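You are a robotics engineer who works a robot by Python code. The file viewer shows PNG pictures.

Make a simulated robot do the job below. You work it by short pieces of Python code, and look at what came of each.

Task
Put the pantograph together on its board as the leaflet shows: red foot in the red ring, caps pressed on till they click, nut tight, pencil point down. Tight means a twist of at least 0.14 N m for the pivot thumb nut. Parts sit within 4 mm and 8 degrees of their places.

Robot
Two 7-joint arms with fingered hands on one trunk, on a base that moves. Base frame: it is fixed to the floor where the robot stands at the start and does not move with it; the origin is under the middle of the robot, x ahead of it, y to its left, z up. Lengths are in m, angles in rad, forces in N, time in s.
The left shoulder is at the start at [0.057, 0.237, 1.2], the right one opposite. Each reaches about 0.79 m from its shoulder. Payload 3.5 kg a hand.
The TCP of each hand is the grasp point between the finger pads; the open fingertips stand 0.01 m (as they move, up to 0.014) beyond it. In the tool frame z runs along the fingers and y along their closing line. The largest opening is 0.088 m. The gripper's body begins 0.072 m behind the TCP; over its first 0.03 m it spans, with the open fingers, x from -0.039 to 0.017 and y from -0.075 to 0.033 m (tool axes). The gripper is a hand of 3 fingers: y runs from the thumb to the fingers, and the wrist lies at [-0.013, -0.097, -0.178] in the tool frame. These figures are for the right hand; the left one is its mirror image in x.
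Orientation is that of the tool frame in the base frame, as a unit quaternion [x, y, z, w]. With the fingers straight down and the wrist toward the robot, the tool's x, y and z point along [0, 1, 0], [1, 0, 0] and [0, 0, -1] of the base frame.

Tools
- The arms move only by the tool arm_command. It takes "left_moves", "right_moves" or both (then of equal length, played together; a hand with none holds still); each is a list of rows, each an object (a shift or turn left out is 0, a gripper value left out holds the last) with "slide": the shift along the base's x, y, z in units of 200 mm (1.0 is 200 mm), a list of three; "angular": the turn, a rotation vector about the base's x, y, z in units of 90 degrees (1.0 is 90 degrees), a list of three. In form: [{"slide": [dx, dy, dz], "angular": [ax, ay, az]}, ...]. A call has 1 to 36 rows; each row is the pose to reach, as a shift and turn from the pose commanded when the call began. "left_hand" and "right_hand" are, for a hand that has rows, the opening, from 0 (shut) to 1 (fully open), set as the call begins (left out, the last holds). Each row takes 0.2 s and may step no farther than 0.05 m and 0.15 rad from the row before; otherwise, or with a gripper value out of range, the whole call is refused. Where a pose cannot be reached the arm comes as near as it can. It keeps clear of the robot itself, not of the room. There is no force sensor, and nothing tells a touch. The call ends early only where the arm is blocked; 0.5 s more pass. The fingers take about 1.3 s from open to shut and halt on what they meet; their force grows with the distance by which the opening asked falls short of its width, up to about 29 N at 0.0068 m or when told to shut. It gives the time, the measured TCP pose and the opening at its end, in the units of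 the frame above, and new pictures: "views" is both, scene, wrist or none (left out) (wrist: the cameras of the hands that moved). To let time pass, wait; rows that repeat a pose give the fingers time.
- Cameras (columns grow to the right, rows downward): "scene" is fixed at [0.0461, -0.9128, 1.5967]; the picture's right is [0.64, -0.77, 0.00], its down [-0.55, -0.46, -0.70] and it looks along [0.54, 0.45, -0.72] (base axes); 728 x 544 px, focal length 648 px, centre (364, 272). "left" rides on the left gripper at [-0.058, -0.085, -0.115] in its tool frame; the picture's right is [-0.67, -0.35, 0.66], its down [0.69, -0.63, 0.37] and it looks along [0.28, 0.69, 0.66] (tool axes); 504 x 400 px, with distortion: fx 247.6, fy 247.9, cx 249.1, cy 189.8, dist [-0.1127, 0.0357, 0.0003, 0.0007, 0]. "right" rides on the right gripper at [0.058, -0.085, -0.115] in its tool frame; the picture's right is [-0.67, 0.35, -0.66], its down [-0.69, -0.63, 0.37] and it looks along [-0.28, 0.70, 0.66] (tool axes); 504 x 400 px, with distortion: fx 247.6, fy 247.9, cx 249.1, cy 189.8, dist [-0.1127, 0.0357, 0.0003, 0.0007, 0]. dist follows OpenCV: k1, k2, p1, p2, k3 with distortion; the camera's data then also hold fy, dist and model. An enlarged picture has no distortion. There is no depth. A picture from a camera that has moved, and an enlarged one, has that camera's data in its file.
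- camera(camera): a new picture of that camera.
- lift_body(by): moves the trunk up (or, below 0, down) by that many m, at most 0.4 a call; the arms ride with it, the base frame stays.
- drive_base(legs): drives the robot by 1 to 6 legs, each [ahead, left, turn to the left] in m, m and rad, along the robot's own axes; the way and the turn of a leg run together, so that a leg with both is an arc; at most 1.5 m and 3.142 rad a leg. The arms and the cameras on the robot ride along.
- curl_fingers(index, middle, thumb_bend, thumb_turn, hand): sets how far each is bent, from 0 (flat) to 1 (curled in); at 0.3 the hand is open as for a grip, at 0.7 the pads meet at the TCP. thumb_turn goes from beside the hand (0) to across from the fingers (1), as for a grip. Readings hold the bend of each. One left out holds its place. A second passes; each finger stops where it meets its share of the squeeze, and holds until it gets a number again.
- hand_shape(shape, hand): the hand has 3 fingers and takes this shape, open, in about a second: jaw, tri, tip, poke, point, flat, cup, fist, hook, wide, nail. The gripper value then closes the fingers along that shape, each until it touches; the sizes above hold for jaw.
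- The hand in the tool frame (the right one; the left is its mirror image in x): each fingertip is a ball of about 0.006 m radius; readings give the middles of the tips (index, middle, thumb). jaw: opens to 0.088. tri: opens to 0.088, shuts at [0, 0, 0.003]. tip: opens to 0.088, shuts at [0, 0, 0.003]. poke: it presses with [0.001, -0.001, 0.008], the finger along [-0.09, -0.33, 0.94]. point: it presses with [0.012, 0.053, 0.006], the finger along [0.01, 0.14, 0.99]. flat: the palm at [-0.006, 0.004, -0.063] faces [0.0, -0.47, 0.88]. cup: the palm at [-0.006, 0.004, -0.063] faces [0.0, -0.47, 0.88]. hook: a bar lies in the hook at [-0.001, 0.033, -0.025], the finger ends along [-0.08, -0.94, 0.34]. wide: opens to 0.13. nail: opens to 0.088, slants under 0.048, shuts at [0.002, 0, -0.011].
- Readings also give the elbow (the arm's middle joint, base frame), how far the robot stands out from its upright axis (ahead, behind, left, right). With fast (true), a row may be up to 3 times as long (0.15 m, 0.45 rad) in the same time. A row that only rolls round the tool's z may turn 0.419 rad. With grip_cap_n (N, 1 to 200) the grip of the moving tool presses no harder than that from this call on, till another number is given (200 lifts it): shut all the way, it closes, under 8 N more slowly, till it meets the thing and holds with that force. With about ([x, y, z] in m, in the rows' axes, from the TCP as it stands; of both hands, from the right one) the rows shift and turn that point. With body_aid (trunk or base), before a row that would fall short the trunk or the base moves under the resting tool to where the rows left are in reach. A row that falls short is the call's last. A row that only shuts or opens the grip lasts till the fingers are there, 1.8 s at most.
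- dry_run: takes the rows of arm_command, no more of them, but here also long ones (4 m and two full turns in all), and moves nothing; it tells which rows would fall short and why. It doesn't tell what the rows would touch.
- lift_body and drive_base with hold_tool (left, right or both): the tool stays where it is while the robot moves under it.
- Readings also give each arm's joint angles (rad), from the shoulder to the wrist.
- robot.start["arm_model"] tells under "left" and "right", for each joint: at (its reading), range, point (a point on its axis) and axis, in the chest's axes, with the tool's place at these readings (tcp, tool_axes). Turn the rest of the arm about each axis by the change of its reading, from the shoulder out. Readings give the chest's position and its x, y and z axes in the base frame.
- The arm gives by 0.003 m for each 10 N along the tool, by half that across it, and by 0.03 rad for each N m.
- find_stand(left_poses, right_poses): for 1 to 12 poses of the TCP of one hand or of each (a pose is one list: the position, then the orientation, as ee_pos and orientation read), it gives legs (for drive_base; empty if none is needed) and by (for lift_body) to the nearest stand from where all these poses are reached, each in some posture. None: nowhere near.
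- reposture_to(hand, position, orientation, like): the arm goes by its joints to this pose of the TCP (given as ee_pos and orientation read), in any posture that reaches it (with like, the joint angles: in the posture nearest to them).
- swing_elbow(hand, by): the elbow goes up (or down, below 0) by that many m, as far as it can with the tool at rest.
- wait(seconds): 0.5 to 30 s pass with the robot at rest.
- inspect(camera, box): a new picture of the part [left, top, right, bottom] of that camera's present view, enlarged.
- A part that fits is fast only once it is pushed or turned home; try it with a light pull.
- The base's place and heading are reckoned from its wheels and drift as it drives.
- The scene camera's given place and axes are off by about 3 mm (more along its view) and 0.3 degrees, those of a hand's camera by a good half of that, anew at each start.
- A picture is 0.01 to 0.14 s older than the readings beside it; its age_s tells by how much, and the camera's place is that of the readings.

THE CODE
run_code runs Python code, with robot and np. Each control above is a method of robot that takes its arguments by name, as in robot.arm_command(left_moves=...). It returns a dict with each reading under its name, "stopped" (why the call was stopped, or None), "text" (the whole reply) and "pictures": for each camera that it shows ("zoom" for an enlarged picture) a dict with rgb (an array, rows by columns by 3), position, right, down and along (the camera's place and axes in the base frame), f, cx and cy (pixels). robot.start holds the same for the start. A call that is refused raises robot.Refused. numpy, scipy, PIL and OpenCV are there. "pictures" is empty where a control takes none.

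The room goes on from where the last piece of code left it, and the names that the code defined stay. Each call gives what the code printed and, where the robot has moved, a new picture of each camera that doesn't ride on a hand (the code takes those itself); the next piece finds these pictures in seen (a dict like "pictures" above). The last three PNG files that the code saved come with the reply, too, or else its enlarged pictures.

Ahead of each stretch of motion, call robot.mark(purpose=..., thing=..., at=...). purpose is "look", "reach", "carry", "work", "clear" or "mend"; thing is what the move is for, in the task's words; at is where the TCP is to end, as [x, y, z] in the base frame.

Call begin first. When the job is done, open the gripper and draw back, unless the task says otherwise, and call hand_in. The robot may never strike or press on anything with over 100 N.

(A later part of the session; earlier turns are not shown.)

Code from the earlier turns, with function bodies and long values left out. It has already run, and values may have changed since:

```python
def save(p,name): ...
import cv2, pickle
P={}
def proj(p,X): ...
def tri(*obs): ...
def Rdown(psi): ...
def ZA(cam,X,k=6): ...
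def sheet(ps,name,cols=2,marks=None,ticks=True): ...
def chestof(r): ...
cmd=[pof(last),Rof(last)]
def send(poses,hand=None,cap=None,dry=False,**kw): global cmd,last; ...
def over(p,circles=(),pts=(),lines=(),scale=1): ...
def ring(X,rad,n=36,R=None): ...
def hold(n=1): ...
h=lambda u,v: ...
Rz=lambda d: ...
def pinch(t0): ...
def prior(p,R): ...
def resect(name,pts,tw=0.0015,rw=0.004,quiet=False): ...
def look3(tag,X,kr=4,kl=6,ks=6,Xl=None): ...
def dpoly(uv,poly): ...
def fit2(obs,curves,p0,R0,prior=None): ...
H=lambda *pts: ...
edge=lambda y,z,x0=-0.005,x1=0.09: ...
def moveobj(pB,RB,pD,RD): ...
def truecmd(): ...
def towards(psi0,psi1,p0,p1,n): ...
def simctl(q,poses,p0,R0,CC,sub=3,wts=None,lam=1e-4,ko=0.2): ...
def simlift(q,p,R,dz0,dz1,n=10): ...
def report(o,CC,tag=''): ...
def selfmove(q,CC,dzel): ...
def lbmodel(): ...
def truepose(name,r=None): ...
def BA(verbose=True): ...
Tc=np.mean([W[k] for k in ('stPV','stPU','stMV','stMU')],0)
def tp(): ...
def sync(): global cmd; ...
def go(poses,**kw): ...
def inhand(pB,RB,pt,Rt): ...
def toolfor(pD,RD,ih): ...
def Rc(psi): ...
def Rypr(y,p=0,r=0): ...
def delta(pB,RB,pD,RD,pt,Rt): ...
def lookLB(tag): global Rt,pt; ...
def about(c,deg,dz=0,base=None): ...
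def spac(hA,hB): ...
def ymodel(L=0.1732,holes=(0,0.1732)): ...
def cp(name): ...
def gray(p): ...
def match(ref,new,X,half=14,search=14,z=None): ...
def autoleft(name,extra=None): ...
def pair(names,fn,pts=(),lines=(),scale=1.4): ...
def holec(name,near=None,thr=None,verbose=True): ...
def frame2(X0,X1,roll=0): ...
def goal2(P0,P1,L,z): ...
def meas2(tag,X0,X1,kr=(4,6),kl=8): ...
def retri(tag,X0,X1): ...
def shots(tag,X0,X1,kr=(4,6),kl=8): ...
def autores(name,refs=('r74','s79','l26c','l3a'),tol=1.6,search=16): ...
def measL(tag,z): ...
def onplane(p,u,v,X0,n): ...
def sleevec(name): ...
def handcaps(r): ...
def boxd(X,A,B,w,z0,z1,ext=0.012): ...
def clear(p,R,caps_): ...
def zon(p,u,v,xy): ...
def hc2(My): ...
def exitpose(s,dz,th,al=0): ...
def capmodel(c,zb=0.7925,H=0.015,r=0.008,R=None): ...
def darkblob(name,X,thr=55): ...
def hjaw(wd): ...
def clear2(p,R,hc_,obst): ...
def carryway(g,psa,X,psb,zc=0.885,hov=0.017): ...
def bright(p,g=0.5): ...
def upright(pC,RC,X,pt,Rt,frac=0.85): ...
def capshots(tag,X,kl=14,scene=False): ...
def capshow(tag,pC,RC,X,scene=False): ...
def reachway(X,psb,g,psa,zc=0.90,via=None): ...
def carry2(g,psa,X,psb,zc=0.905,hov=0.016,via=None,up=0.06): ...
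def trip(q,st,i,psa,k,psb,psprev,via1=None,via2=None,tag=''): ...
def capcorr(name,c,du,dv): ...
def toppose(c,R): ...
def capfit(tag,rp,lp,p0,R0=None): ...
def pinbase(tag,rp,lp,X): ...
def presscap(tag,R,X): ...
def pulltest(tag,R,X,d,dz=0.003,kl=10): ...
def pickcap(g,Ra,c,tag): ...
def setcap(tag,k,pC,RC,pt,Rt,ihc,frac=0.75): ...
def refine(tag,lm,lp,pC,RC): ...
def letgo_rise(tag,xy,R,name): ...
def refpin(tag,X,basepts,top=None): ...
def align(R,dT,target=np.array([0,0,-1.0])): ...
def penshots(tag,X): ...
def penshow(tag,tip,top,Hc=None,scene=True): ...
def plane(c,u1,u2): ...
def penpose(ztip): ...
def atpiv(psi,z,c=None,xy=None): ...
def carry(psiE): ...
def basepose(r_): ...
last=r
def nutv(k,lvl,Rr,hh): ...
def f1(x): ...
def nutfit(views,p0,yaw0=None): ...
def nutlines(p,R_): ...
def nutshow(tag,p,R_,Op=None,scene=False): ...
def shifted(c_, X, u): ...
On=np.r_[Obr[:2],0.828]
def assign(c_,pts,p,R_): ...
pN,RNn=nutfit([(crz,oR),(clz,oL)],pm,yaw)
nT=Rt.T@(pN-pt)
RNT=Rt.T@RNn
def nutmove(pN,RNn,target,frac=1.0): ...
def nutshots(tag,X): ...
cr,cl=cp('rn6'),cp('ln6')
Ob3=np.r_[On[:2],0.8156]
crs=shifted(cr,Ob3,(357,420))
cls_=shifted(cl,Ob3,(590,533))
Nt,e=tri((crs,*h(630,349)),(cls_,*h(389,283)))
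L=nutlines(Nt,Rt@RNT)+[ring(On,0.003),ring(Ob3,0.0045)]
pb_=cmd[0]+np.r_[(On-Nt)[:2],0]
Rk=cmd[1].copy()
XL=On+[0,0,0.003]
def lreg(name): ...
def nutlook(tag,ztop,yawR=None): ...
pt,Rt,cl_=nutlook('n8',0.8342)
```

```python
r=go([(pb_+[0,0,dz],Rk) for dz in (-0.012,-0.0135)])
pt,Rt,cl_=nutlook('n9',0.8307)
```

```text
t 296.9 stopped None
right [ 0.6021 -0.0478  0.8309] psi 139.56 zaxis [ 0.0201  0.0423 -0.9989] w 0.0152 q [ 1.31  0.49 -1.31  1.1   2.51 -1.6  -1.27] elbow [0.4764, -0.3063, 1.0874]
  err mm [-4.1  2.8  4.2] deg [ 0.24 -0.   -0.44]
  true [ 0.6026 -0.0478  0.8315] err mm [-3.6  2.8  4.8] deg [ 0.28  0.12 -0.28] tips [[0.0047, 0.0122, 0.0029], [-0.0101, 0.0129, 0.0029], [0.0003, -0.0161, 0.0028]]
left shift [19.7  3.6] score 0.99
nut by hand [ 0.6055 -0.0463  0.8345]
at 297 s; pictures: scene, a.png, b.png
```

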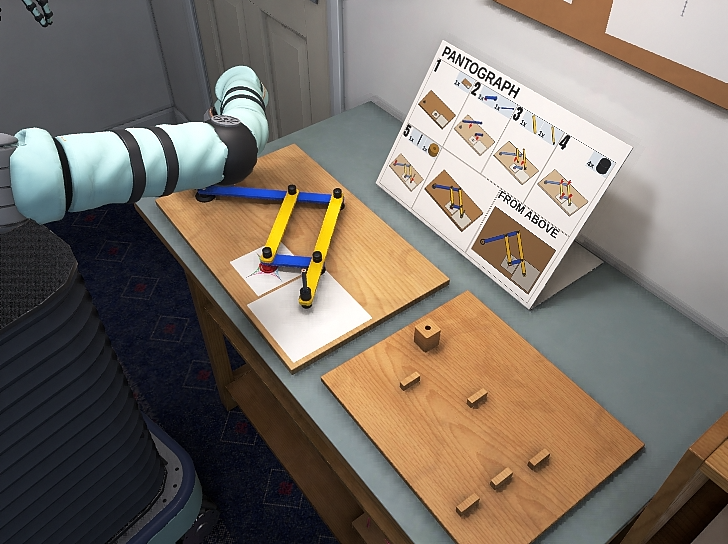

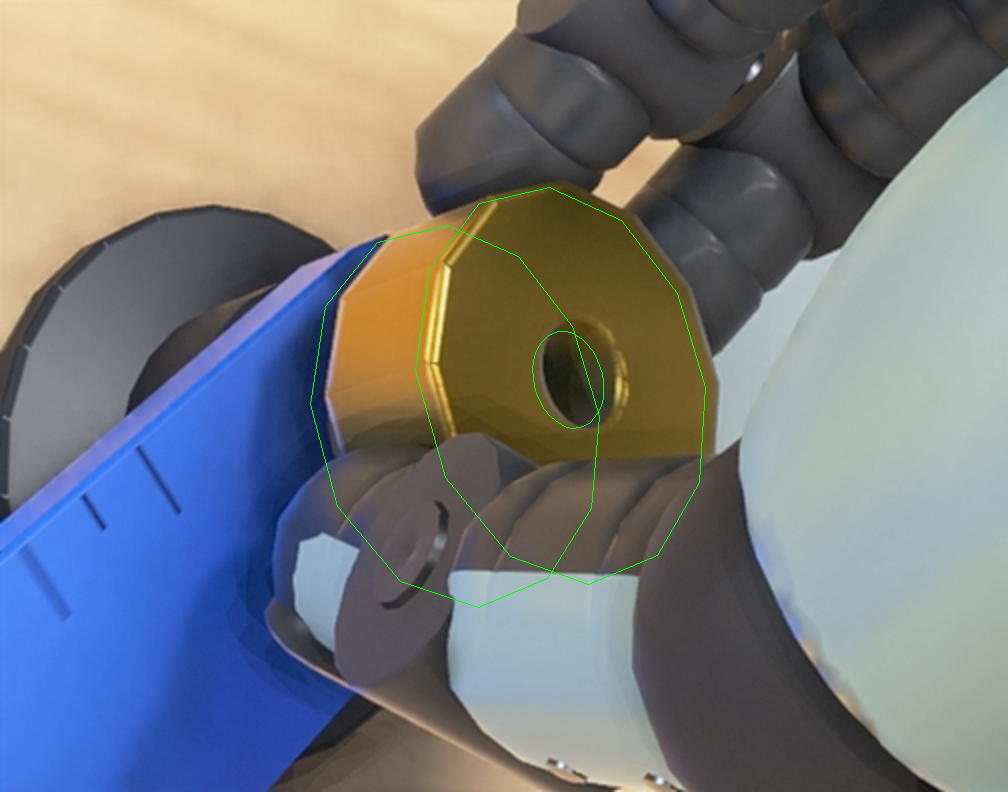

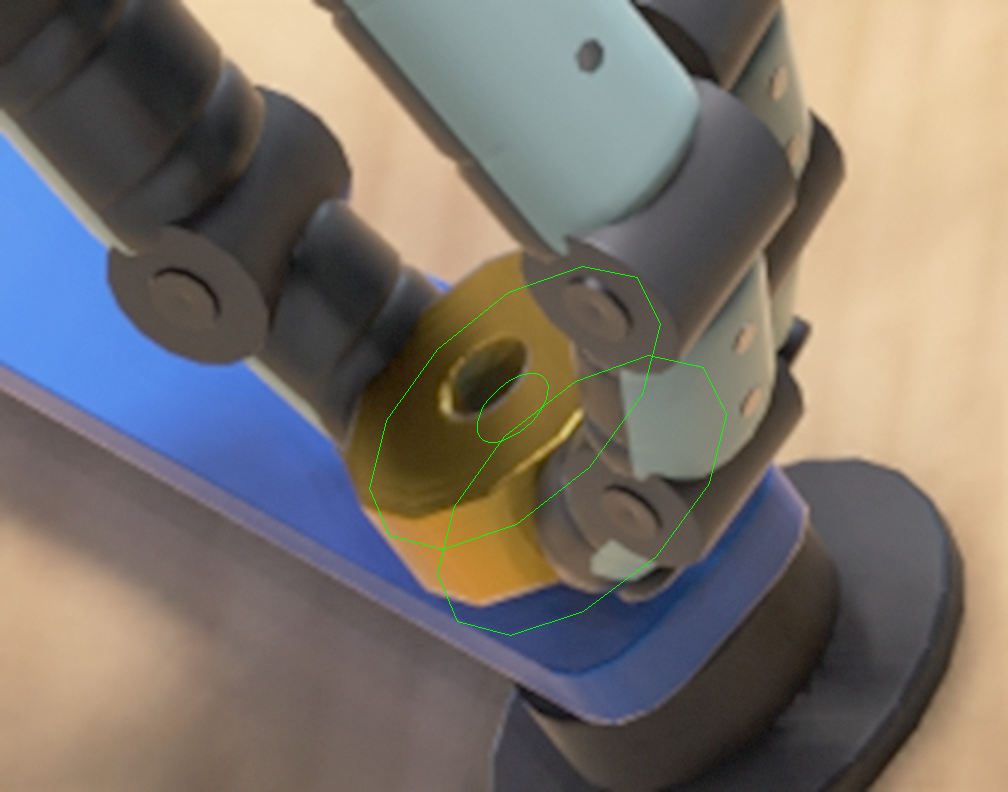

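```python
axc=(pb_+Rk@nT)[:2]           # the screw's axis in the commanded frame
def turnpose(p,R,ang,dz=0,axis=None):
    axis=axc if axis is None else axis
    Q=Rz(ang); c_=np.r_[axis,0]
    return (c_+Q@(p-c_)+[0,0,dz],Q@R)
pS=pb_+[0,0,-0.012]
full=[turnpose(pS,Rk,-a,-0.001*a/165) for a in np.linspace(0,165,22)[1:]]
CC=chestof(last); q=np.array(last['right_joint angles'])
o=simctl(q,full,cmd[0],cmd[1],CC); report(o,CC)
send(full,dry=True)
robot.mark(purpose='work',thing='pivot thumb nut',at=[float(On[0]),float(On[1]),0.83])
r=go(full[:10])
pt,Rt,cl_=nutlook('n10',0.8336)
```

```text
end [ 1.14  0.39 -1.26  1.68  1.26 -2.24  2.62] maxerr 0.000 minmarg [1.62 0.79 1.02 0.64 0.41 0.62 0.38] maxstep 0.34 elbow z min 1.03
21 every row is in reach
right fingertips at the last pose, as now bent (base frame): [[0.62, -0.046, 0.825], [0.615, -0.06, 0.826], [0.593, -0.039, 0.825]]
t 299.6 stopped None
right [ 0.6022 -0.0441  0.8307] psi 61.16 zaxis [ 0.0465 -0.012  -0.9988] w 0.0144 q [ 1.36  0.79 -1.57  1.77  1.16 -0.68  0.64] elbow [0.4642, -0.3836, 1.1197]
  err mm [-4.8  2.6  2.9] deg [ 0.   -0.29 -0.26]
  true [ 0.6041 -0.0433  0.8319] err mm [-2.9  3.4  4.1] deg [ 0.16 -0.24 -0.18] tips [[0.0051, 0.0114, 0.0026], [-0.0101, 0.0129, 0.0029], [0.0003, -0.0161, 0.0028]]
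left shift [23.7 -0.9] score 0.96
nut by hand [ 0.6061 -0.0458  0.8348]
at 300 s; pictures: scene, a.png, b.png
```

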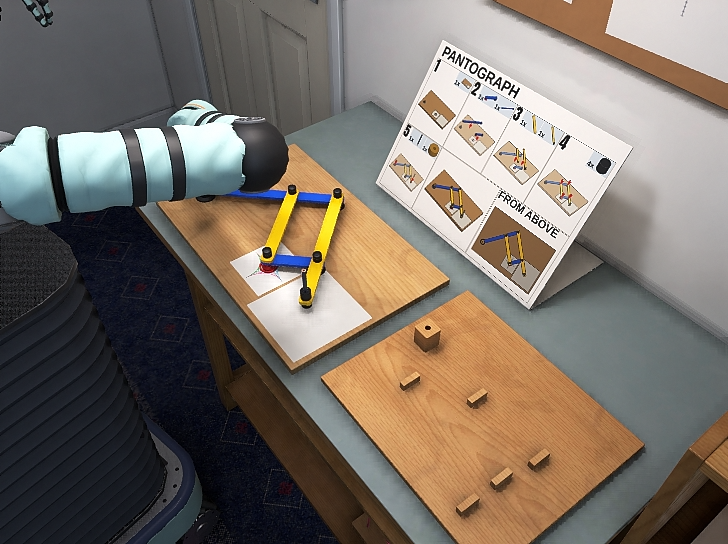

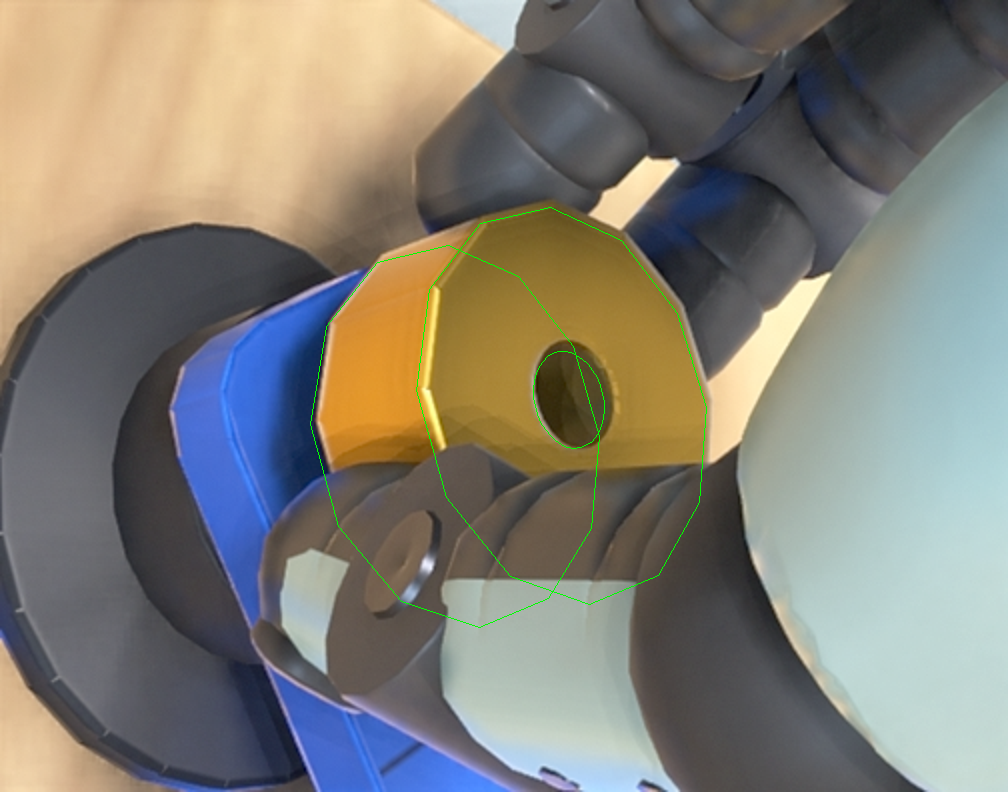

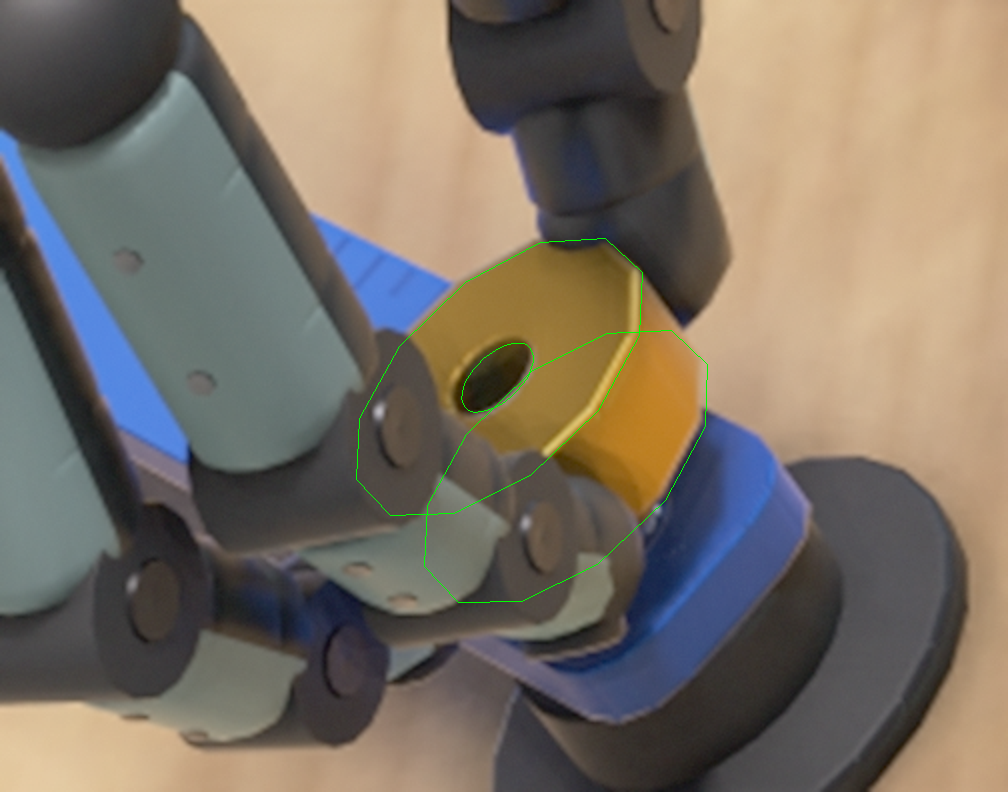

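```python
rest=[turnpose(pS,Rk,-a,0.0003) for a in np.linspace(0,165,22)[11:]]
r=go(rest)
pt,Rt,cl_=nutlook('n11',0.8336)
```

```text
t 302.1 stopped None
right [ 0.6077 -0.0439  0.8297] psi -25.05 zaxis [-0.0081 -0.0431 -0.999 ] w 0.0139 q [ 1.19  0.41 -1.3   1.68  1.28 -2.21  2.65] elbow [0.4606, -0.2865, 1.0404]
  err mm [-3.7  3.1  1.2] deg [-0.06 -0.06 -0.05]
  true [ 0.6079 -0.0431  0.8295] err mm [-3.5  3.9  1. ] deg [-0.1   0.02 -0.09] tips [[0.0053, 0.0109, 0.0027], [-0.0098, 0.0131, 0.0027], [0.0002, -0.0171, 0.0028]]
left shift [-4.1  6. ] score 0.94
nut by hand [ 0.6056 -0.0453  0.8324]
at 302 s; pictures: scene, a.png, b.png
```

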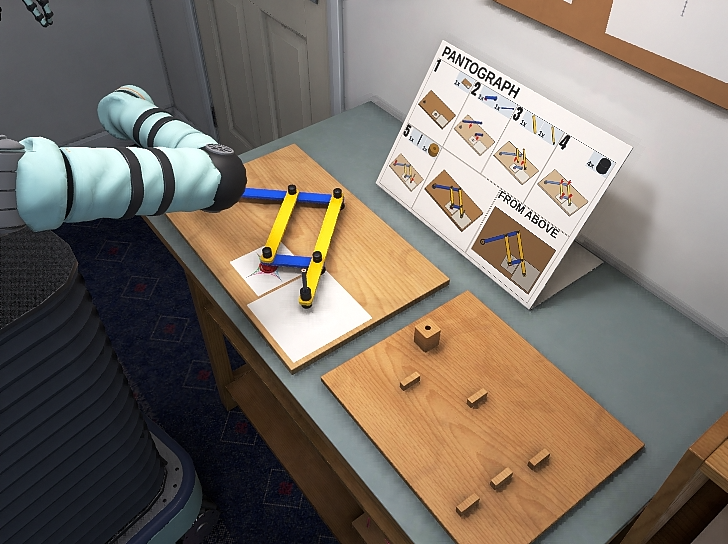

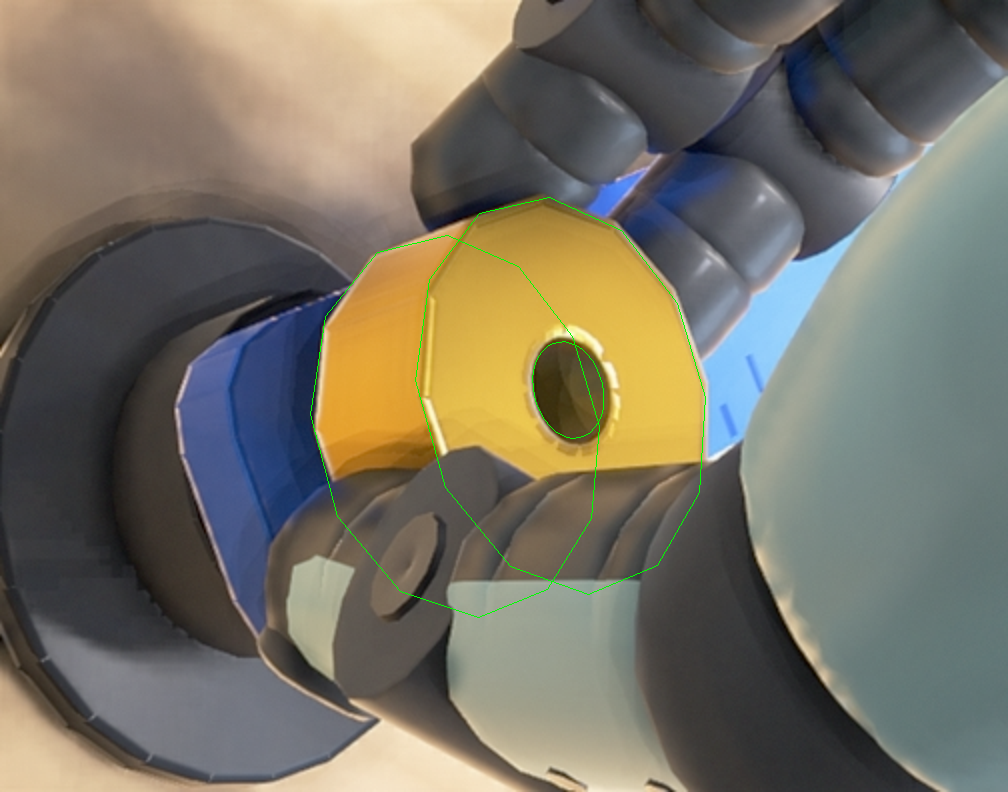

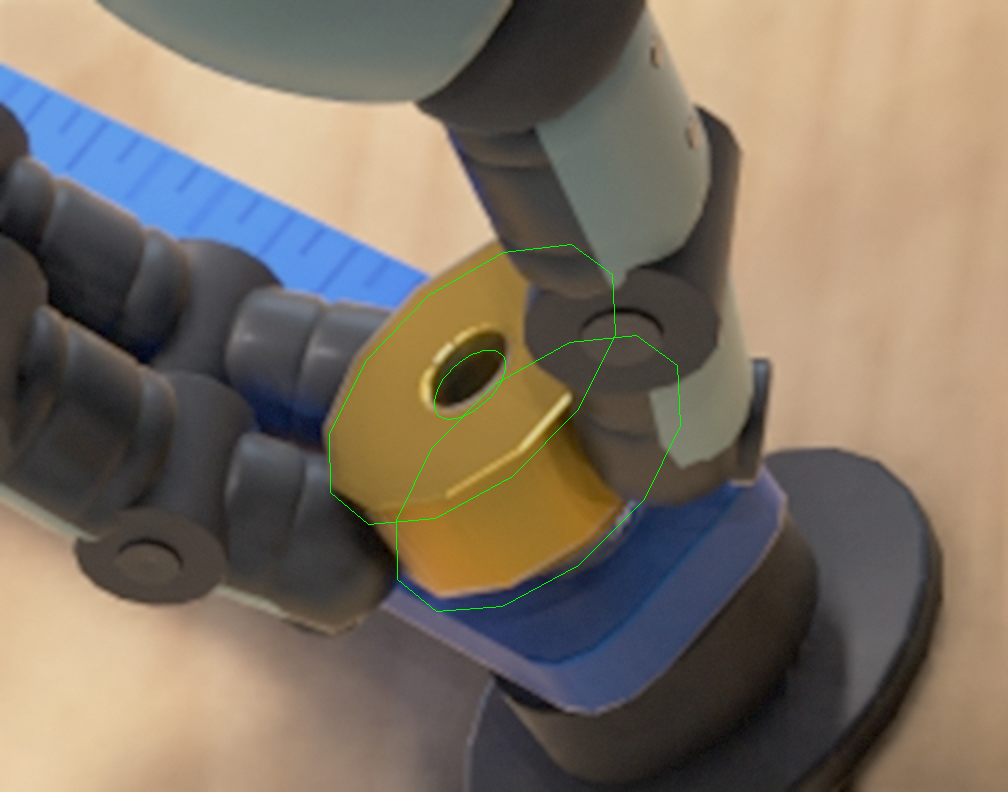

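```python
def lreg(name):
    A=cv2.cvtColor(P['ln6']['rgb'],cv2.COLOR_RGB2GRAY).astype(np.float32); B=cv2.cvtColor(P[name]['rgb'],cv2.COLOR_RGB2GRAY).astype(np.float32)
    x0,y0,x1,y1=415,215,480,372
    m=cv2.matchTemplate(B,A[y0:y1,x0:x1],cv2.TM_CCOEFF_NORMED); _,mx,_,(u,v)=cv2.minMaxLoc(m)
    du=dv=0
    if 0<u<m.shape[1]-1: du=0.5*(m[v,u-1]-m[v,u+1])/(m[v,u-1]-2*m[v,u]+m[v,u+1])
    if 0<v<m.shape[0]-1: dv=0.5*(m[v-1,u]-m[v+1,u])/(m[v-1,u]-2*m[v,u]+m[v+1,u])
    sh=np.array([u+du-x0,v+dv-y0])*2
    print('left shift',sh.round(1),'score %.2f'%mx)
    return shifted(cp(name),Ob3,tuple(np.array([590,533])+sh))
for nm,u in (('ln8',(467,377)),('ln9',(486,378)),('ln10',(493,376)),('ln11',(465,370))):
    c_=lreg(nm); print(nm,zon(c_,*h(*u),On[:2]))
gT=np.array([-0.0025,-0.0012,0])
def gpose(psi,z):
    R=Rdown(psi); p=np.r_[axc,0]-R@gT; p[2]=z; return (p,R)
def arc(a0,a1,z0,z1=None,st=8.3):
    z1=z0 if z1 is None else z1; n=int(np.ceil(abs(a1-a0)/st))
    return [gpose(a0+(a1-a0)*i/n,z0+(z1-z0)*i/n) for i in range(1,n+1)]
back=[gpose(-18,0.8300)]+arc(-18,150,0.8305)
CC=chestof(last); q=np.array(last['right_joint angles'])
o=simctl(q,back,cmd[0],cmd[1],CC); report(o,CC,'back')
o=simctl(o[-1][0],arc(150,-30,0.83),back[-1][0],back[-1][1],CC); report(o,CC,'fwd')
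print(axc,cmd[0],back[0][0])
send(back,dry=True)
```

```text
left shift [-1.2  2. ] score 0.99
ln8 [ 0.6053 -0.0455  0.8342]
left shift [19.9  5.2] score 0.99
ln9 [ 0.6054 -0.0455  0.8345]
left shift [22.4  1.7] score 0.99
ln10 [ 0.6052 -0.0456  0.8341]
left shift [-0.3 -4.5] score 0.97
ln11 [ 0.6055 -0.0455  0.8344]
back end [ 1.37  0.4  -1.35  0.96  2.6  -1.8  -1.33] maxerr 0.000 minmarg [1.59 0.81 1.   0.64 0.26 0.82 0.52] maxstep 0.33 elbow z min 1.04
fwd end [ 1.23  0.42 -1.35  1.68  1.34 -2.18  2.77] maxerr 0.000 minmarg [1.56 0.82 0.95 0.64 0.31 0.68 0.23] maxstep 0.36 elbow z min 1.05
[ 0.6091 -0.0491] [ 0.6114 -0.047   0.8285] [ 0.611  -0.0471  0.83  ]
22 every row is in reach
right fingertips at the last pose, as now bent (base frame): [[0.59, -0.049, 0.828], [0.596, -0.035, 0.828], [0.617, -0.057, 0.828]]
at 302 s; pictures: scene
```

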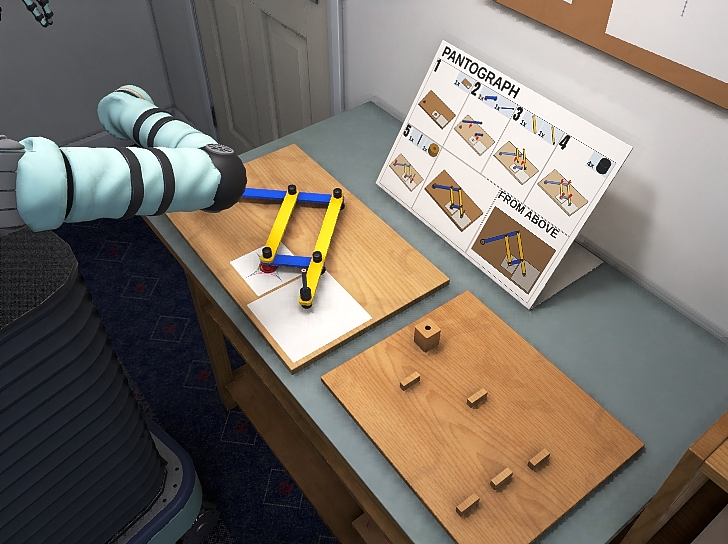

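```python
robot.mark(purpose='work',thing='pivot thumb nut',at=[float(On[0]),float(On[1]),0.8315])
r=go(hold(1),hand=0.45,cap=200)
assert last['right_grip_width']>0.034
P['lo1']=ZA('left',XL,18); c_=lreg('lo1')
save(over(bright(c_,0.6),lines=[ring(np.r_[On[:2],0.8342],0.0123),ring(np.r_[On[:2],0.8342],0.0035)],scale=2),'c.png')
r=go(back)
pt,Rt,cl_=nutlook('n12',0.8342)
```

```text
t 303.5 stopped None
right [ 0.6068 -0.0442  0.83  ] psi -25.15 zaxis [-0.0099 -0.0442 -0.999 ] w 0.0397 q [ 1.19  0.4  -1.31  1.68  1.28 -2.21  2.65] elbow [0.4606, -0.2865, 1.0404]
  err mm [-4.6  2.8  1.5] deg [-0.12  0.03 -0.15]
  true [ 0.608  -0.0443  0.8286] err mm [-3.4  2.6  0. ] deg [-0.28 -0.04 -0.1 ] tips [[0.0047, 0.0258, 0.003], [-0.0083, 0.0255, 0.0021], [-0.0002, -0.0273, 0.0031]]
left shift [-0.5  5.9] score 0.86
t 308.5 stopped None
right [ 0.6021 -0.048   0.8306] psi 149.75 zaxis [ 0.0032  0.0065 -1.    ] w 0.0394 q [ 1.36  0.41 -1.34  0.97  2.59 -1.79 -1.33] elbow [0.4828, -0.2763, 1.085]
  err mm [-4.7  2.7  0.1] deg [ 0.37 -0.18 -0.25]
  true [ 0.604  -0.0477  0.8308] err mm [-2.8  3.   0.3] deg [ 0.42 -0.13 -0.09] tips [[0.0047, 0.0258, 0.003], [-0.0083, 0.0255, 0.0021], [0.0004, -0.0257, 0.0039]]
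left shift [1.5 8.8] score 0.87
nut by hand [ 0.6066 -0.0456  0.8336]
at 309 s; pictures: scene, c.png, a.png, b.png
```

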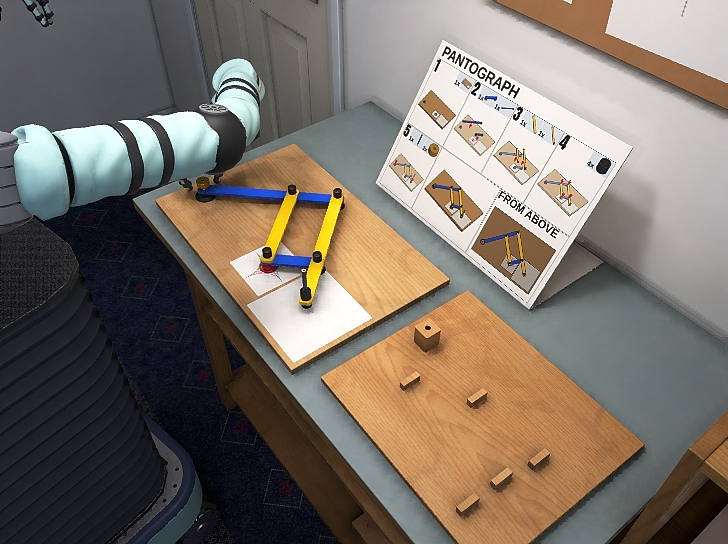

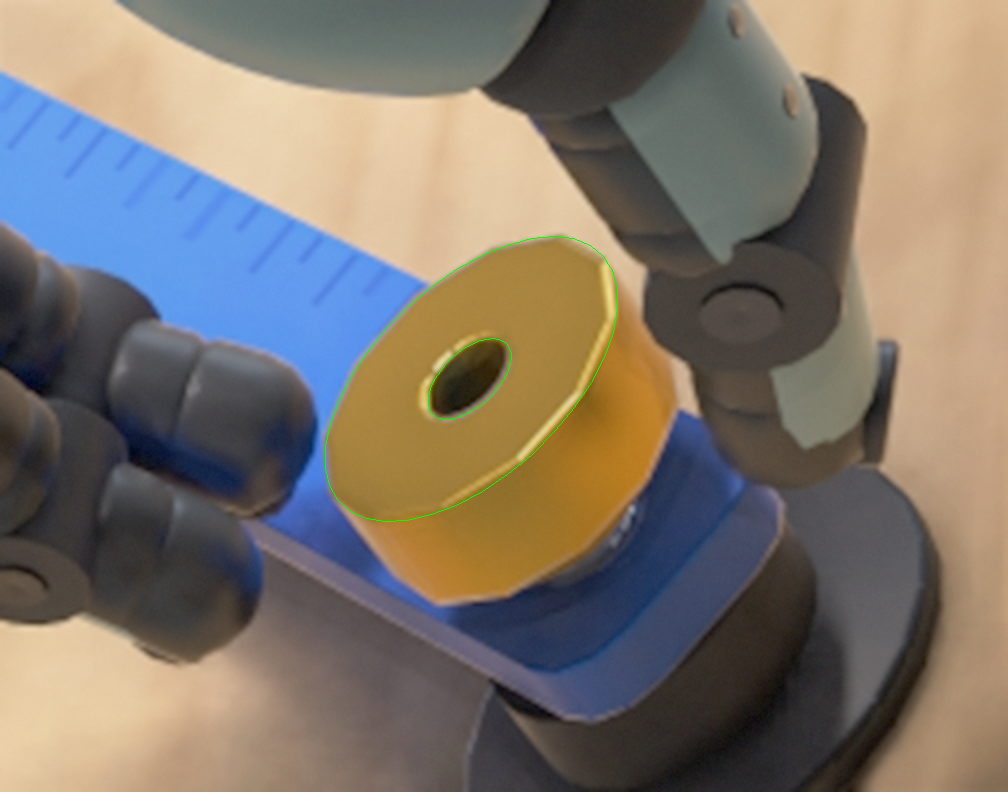

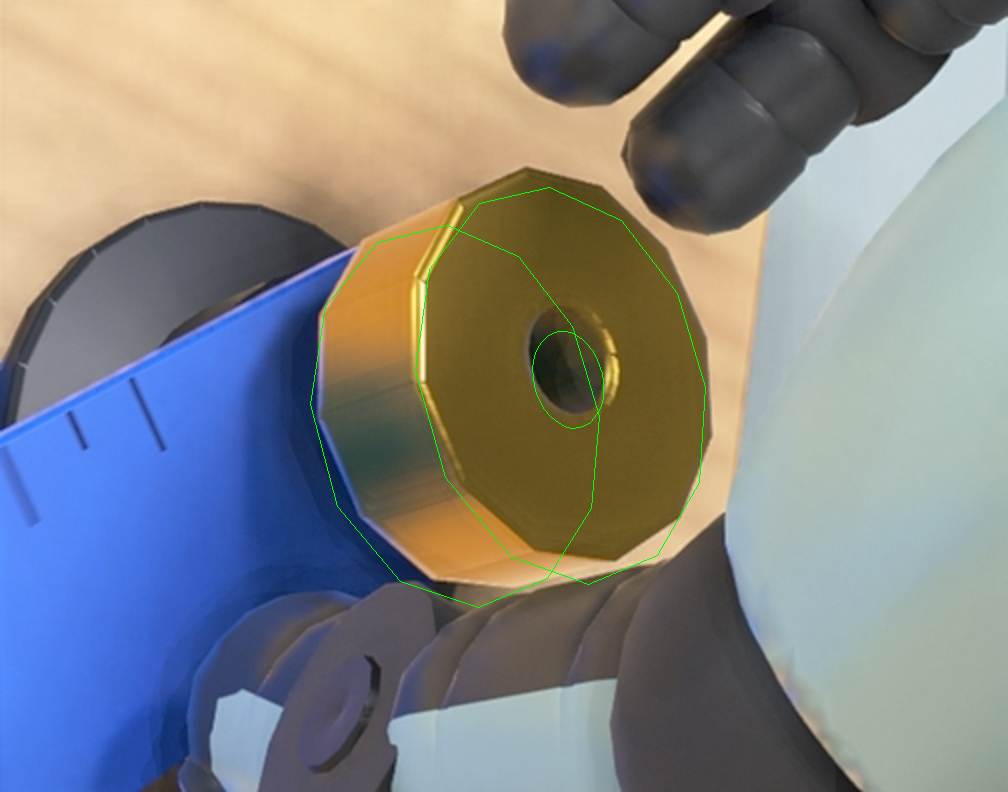

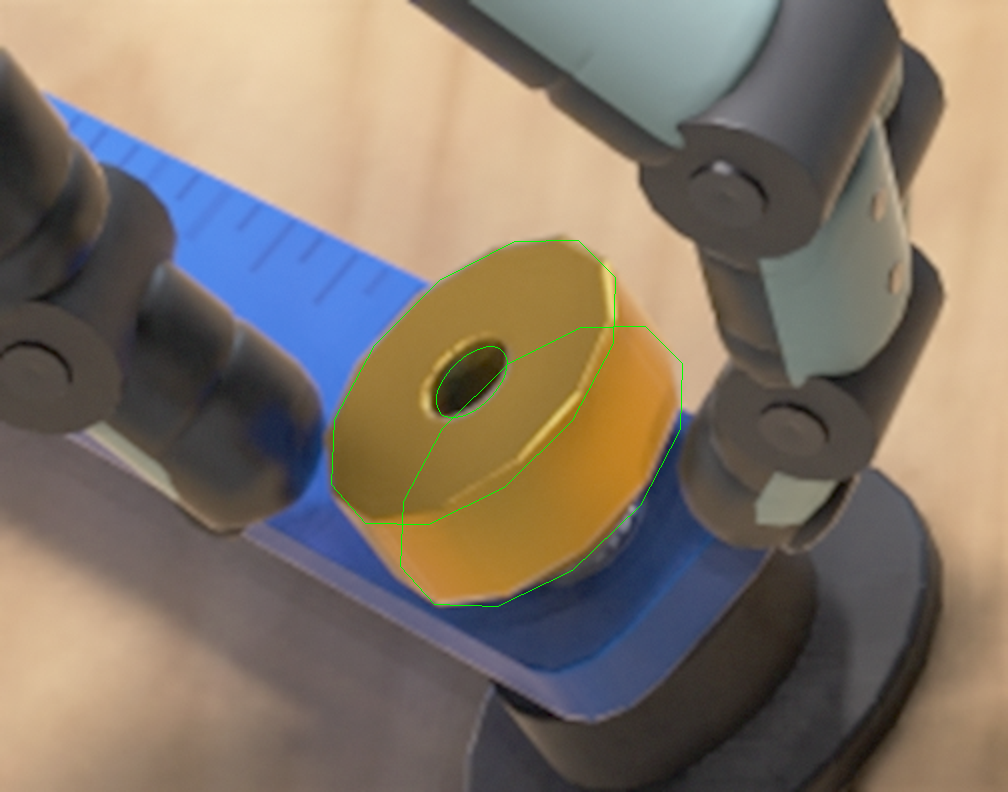

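```python
XS=np.array([0.6062,-0.0451,0.821])
P['ss1']=ZA('scene',XS,20)
save(over(bright(cp('ss1'),0.7),lines=[ring(np.r_[XS[:2],0.8342],0.0123),ring(np.r_[XS[:2],0.8158],0.0045)],scale=1),'a.png')
cr=cp('rn12'); pt,Rt=truepose('rn12')
Rg=RNn.copy()
obs=[(0,0,(461,200)),(1,0,(526,167)),(2,0,(603,187)),(3,0,(666,249)),(4,0,(707,341)),(5,0,(712,436)),(6,0,(682,516)),(7,0,(617,560)),(8,0,(533,549)),(9,0,(461,484)),(10,0,(421,381)),(11,0,(418,277)),(None,0,(572,360))]
pN,RNw=nutfit([(cr,obs)],np.r_[On[:2],0.834])
print('in tool',Rt.T@(pN-pt))
```

```text
nut top [ 0.6055 -0.046   0.8343] axis [-0.0034  0.0039  1.    ] tilt 0.3 yaw 45.3 res 1.4
in tool [-0.0023 -0.0004 -0.0035]
at 309 s; pictures: a.png
```

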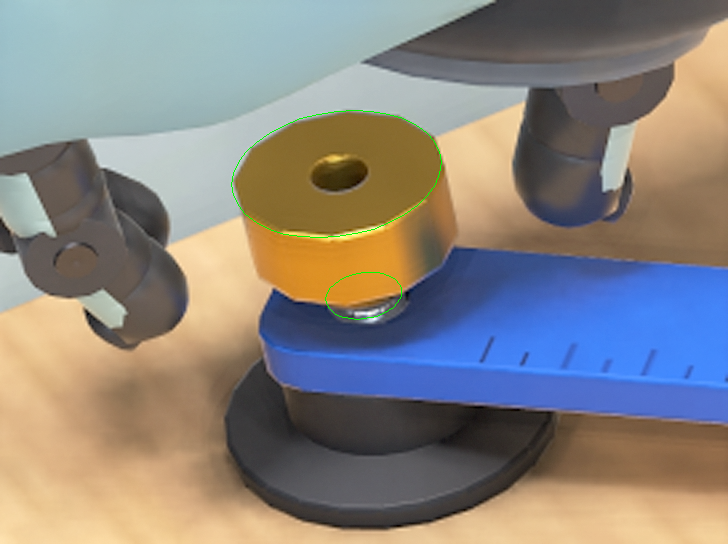

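```python
def stroke(z0,push0,push1,cap,a0=150,a1=-30):
    r=go(hold(1),hand=0.0,cap=cap)
    P['rA']=ZA('right',On+[0,0,0.0],5.0)
    r=go(arc(a0,a1,z0-push0,z0-push1))
    P['rB']=ZA('right',On+[0,0,0.0],5.0); P['lB']=ZA('left',XL,18)
    return r
r=stroke(0.8305,0.001,0.002,12)
c_=lreg('lB')
sheet([bright(P['rA'],0.7),bright(P['rB'],0.7)],'a.png')
save(over(bright(c_,0.6),lines=[ring(np.r_[On[:2],0.8342],0.0123),ring(np.r_[On[:2],0.8342],0.0035)],scale=2),'b.png')
```

```text
t 310.0 stopped None
right [ 0.6022 -0.0481  0.8303] psi 149.85 zaxis [ 0.0015  0.0055 -1.    ] w 0.0166 q [ 1.36  0.41 -1.34  0.97  2.58 -1.79 -1.33] elbow [0.4828, -0.2763, 1.085]
  err mm [-4.6  2.6 -0.2] deg [ 0.31 -0.08 -0.16]
  true [ 0.604  -0.0478  0.8304] err mm [-2.8  3.  -0.1] deg [ 0.37 -0.11 -0.17] tips [[0.0046, 0.0145, 0.0032], [-0.009, 0.0144, 0.0039], [-0.0001, -0.0165, 0.0025]]
t 314.9 stopped None
right [ 0.6078 -0.0444  0.8292] psi -30.41 zaxis [ 0.0003 -0.0045 -1.    ] w 0.0165 q [ 1.19  0.4  -1.3   1.67  1.31 -2.22  2.76] elbow [0.4641, -0.288, 1.0399]
  err mm [-3.6  3.2  0.7] deg [-0.26 -0.02 -0.41]
  true [ 0.6081 -0.0439  0.8307] err mm [-3.2  3.7  2.2] deg [-0.32 -0.07 -0.36] tips [[0.0055, 0.0103, 0.0016], [-0.0095, 0.0133, 0.0031], [-0.0006, -0.0169, 0.003]]
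left shift [24.3 -1. ] score 0.97
a.png tile 504 396
at 315 s; pictures: scene, a.png, b.png
```

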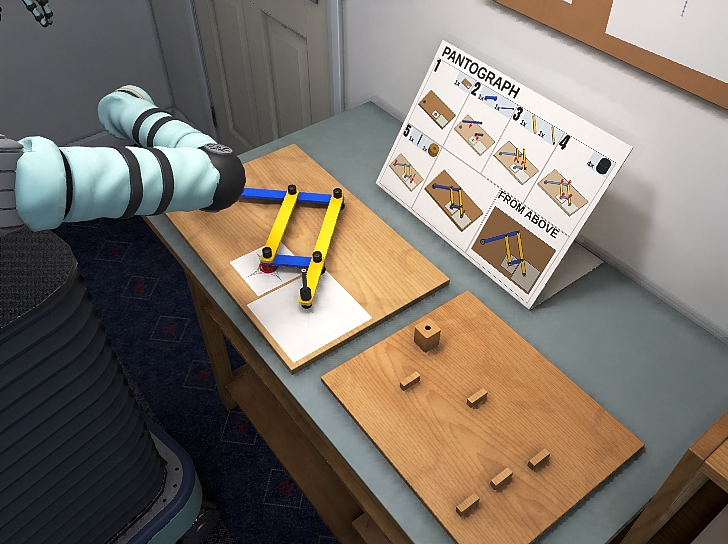

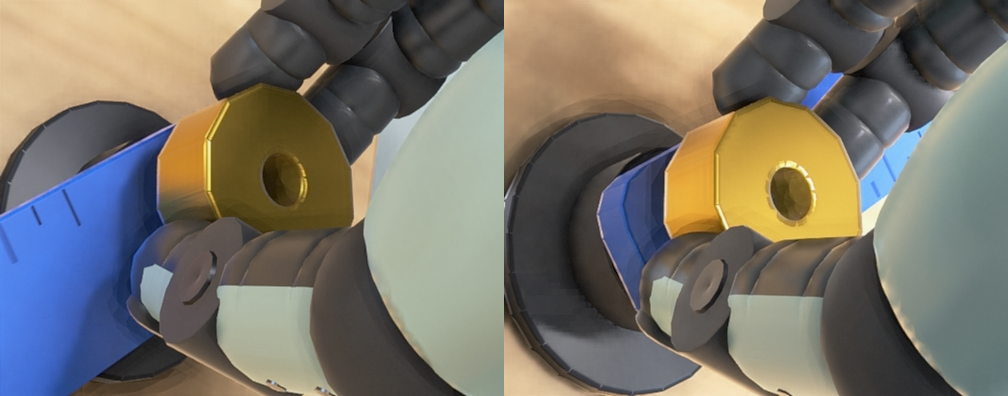

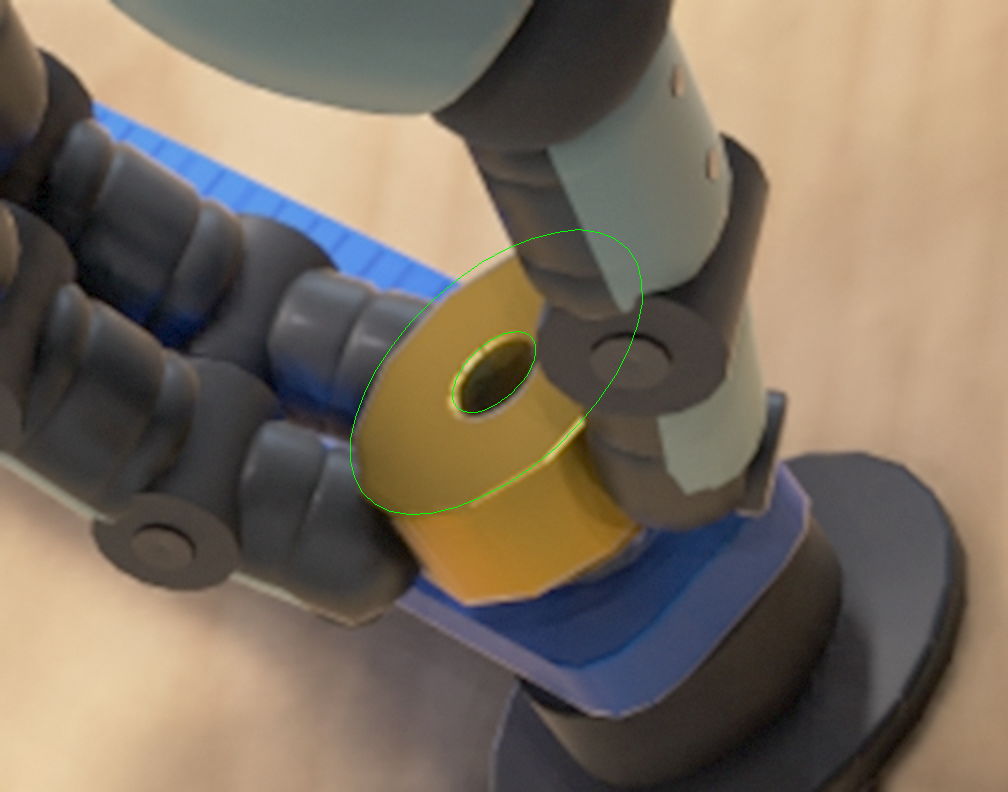

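```python
def regrip(z,tag,a0=-30,a1=150,w=0.42):
    r=go(hold(1),hand=w,cap=200)
    assert last['right_grip_width']>0.032
    r=go(arc(a0,a1,z))
    P[tag]=ZA('scene',XS,20); P['r'+tag]=ZA('right',On+[0,0,0.0],5.0)
def sdrop(tag,ref='ss1'):
    A=cv2.cvtColor(P[ref]['rgb'],cv2.COLOR_RGB2GRAY).astype(np.float32); B=cv2.cvtColor(P[tag]['rgb'],cv2.COLOR_RGB2GRAY).astype(np.float32)
    out=[]
    for x0,y0,x1,y1 in ((300,145,380,205),(215,420,470,535)):
        m=cv2.matchTemplate(B,A[y0:y1,x0:x1],cv2.TM_CCOEFF_NORMED); _,mx,_,(u,v)=cv2.minMaxLoc(m)
        du=0.5*(m[v,u-1]-m[v,u+1])/(m[v,u-1]-2*m[v,u]+m[v,u+1]); dv=0.5*(m[v-1,u]-m[v+1,u])/(m[v-1,u]-2*m[v,u]+m[v+1,u]) if v+1<m.shape[0] else 0
        out.append(np.array([u+du-x0,v+dv-y0]))
    k=(np.ravel(proj(cp(ref),XS-[0,0,0.001]))-np.ravel(proj(cp(ref),XS)))
    d_=out[0]-out[1]; print('hole shift',out[0].round(1),'base shift',out[1].round(1),'drop mm %.2f'%(d_@k/(k@k)))
    return d_@k/(k@k)
regrip(0.8302,'ss2'); sdrop('ss2')
sheet([bright(P['ss1'],0.7),bright(P['ss2'],0.7)],'a.png')
P['sT']=ZA('scene',np.r_[Tc[:2],0.805],10); save(over(bright(cp('sT'),0.7),scale=1),'b.png')
```

```text
t 316.3 stopped None
right [ 0.6075 -0.0463  0.8294] psi -30.25 zaxis [-0.0049 -0.0075 -1.    ] w 0.0358 q [ 1.19  0.4  -1.31  1.66  1.32 -2.23  2.75] elbow [0.4611, -0.2888, 1.0404]
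  err mm [-3.9  1.3  0.9] deg [-0.43  0.28 -0.25]
  true [ 0.6074 -0.0452  0.8289] err mm [-3.9  2.4  0.4] deg [-0.53  0.31 -0.22] tips [[0.0065, 0.0244, 0.0033], [-0.0102, 0.0244, 0.0027], [-0.0002, -0.0264, 0.0017]]
t 321.1 stopped None
right [ 0.6044 -0.0477  0.8313] psi 150.00 zaxis [ 0.0007  0.0027 -1.    ] w 0.0358 q [ 1.35  0.4  -1.3   0.96  2.57 -1.82 -1.32] elbow [0.4812, -0.2711, 1.0851]
  err mm [-2.4  3.   1.1] deg [ 0.16 -0.04  0.  ]
  true [ 0.6042 -0.0466  0.8318] err mm [-2.6  4.1  1.6] deg [ 0.29 -0.05  0.14] tips [[0.0065, 0.0244, 0.0033], [-0.0102, 0.0244, 0.0027], [-0.0007, -0.0246, 0.0016]]
hole shift [1.4 3.1] base shift [ 0.5 -0.1] drop mm 0.49
a.png tile 728 544
at 321 s; pictures: scene, a.png, b.png
```

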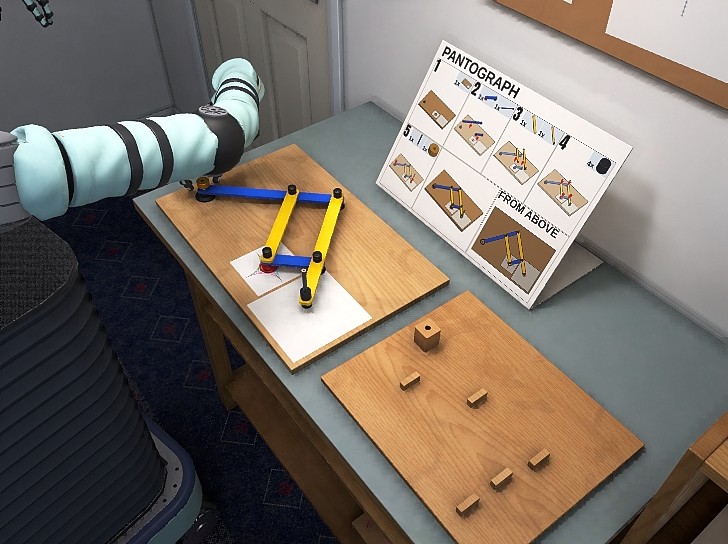

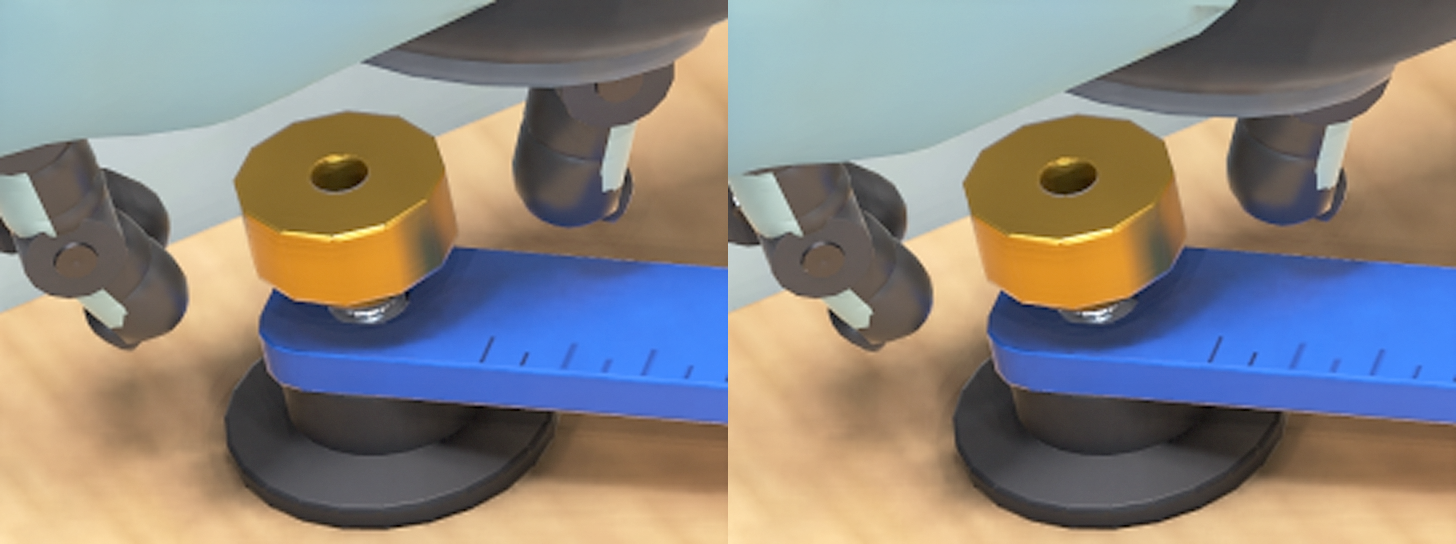

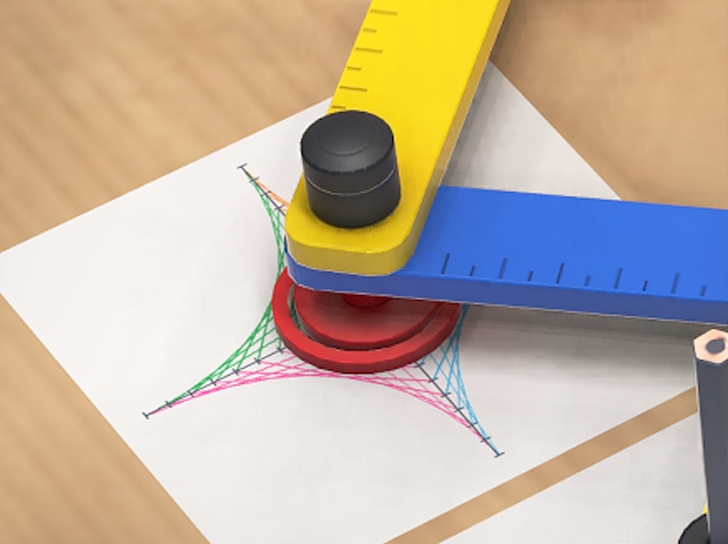

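```python
zc=0.8302; ns=2; drops={2:0.49}
def cycle(cap=12):
    global zc,ns
    robot.mark(purpose='work',thing='pivot thumb nut',at=[float(On[0]),float(On[1]),float(zc+0.0005)])
    stroke(zc,0.0003,0.001,cap)
    tips=last['right_fingertips']
    zc-=0.0004; ns+=1
    regrip(zc,'ss%d'%ns)
    drops[ns]=sdrop('ss%d'%ns); print('== stroke',ns,'drop',round(drops[ns]-drops[ns-1],2))
    return drops[ns]-drops[ns-1]
d_=cycle()
sheet([bright(P['rA'],0.7),bright(P['rB'],0.7)],'a.png')
sheet([bright(P['ss%d'%(ns-1)],0.7),bright(P['ss%d'%ns],0.7)],'b.png')
```

```text
t 322.6 stopped None
right [ 0.6041 -0.0482  0.831 ] psi 149.90 zaxis [ 0.  0. -1.] w 0.0166 q [ 1.35  0.4  -1.31  0.96  2.56 -1.82 -1.31] elbow [0.4812, -0.2711, 1.0851]
  err mm [-2.7  2.5  0.8] deg [ 0.   0.  -0.1]
  true [ 0.6047 -0.0472  0.8317] err mm [-2.1  3.5  1.5] deg [ 0.19 -0.01 -0.15] tips [[0.0049, 0.0125, 0.0044], [-0.0092, 0.014, 0.0035], [0.0002, -0.0165, 0.002]]
t 327.4 stopped None
right [ 0.6074 -0.0446  0.8293] psi -30.16 zaxis [-0.0045 -0.0003 -1.    ] w 0.016 q [ 1.13  0.39 -1.23  1.67  1.28 -2.28  2.72] elbow [0.4557, -0.2902, 1.0252]
  err mm [-4.   3.   0.1] deg [-0.02  0.26 -0.16]
  true [ 0.6082 -0.0444  0.8297] err mm [-3.2  3.2  0.5] deg [-0.03  0.18 -0.2 ] tips [[0.0051, 0.0091, 0.0029], [-0.0098, 0.0132, 0.0031], [0.0008, -0.0164, 0.002]]
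t 328.8 stopped None
right [ 0.6081 -0.0468  0.8302] psi -30.00 zaxis [-0.0025 -0.0037 -1.    ] w 0.0367 q [ 1.13  0.39 -1.23  1.67  1.28 -2.28  2.72] elbow [0.4545, -0.2886, 1.0258]
  err mm [-3.3  0.8  1. ] deg [-0.21  0.14  0.  ]
  true [ 0.6087 -0.0453  0.8294] err mm [-2.6  2.2  0.2] deg [-0.1   0.23  0.05] tips [[0.0046, 0.0251, 0.0022], [-0.0094, 0.0238, 0.0031], [0.0, -0.0256, 0.0023]]
t 333.6 stopped None
right [ 0.6023 -0.0493  0.831 ] psi 150.00 zaxis [-0.0003  0.0045 -1.    ] w 0.0368 q [ 1.34  0.4  -1.3   0.97  2.56 -1.82 -1.31] elbow [0.4803, -0.2733, 1.0832]
  err mm [-4.5  1.4  1.2] deg [0.26 0.02 0.  ]
  true [ 0.6021 -0.0484  0.8307] err mm [-4.7  2.3  0.9] deg [0.2  0.1  0.07] tips [[0.0046, 0.0251, 0.0022], [-0.0094, 0.0238, 0.0031], [0.0, -0.0256, 0.0023]]
hole shift [2.8 6.3] base shift [ 0.7 -0.1] drop mm 1.00
== stroke 3 drop 0.51
a.png tile 504 396
b.png tile 728 544
at 334 s; pictures: scene, a.png, b.png
```

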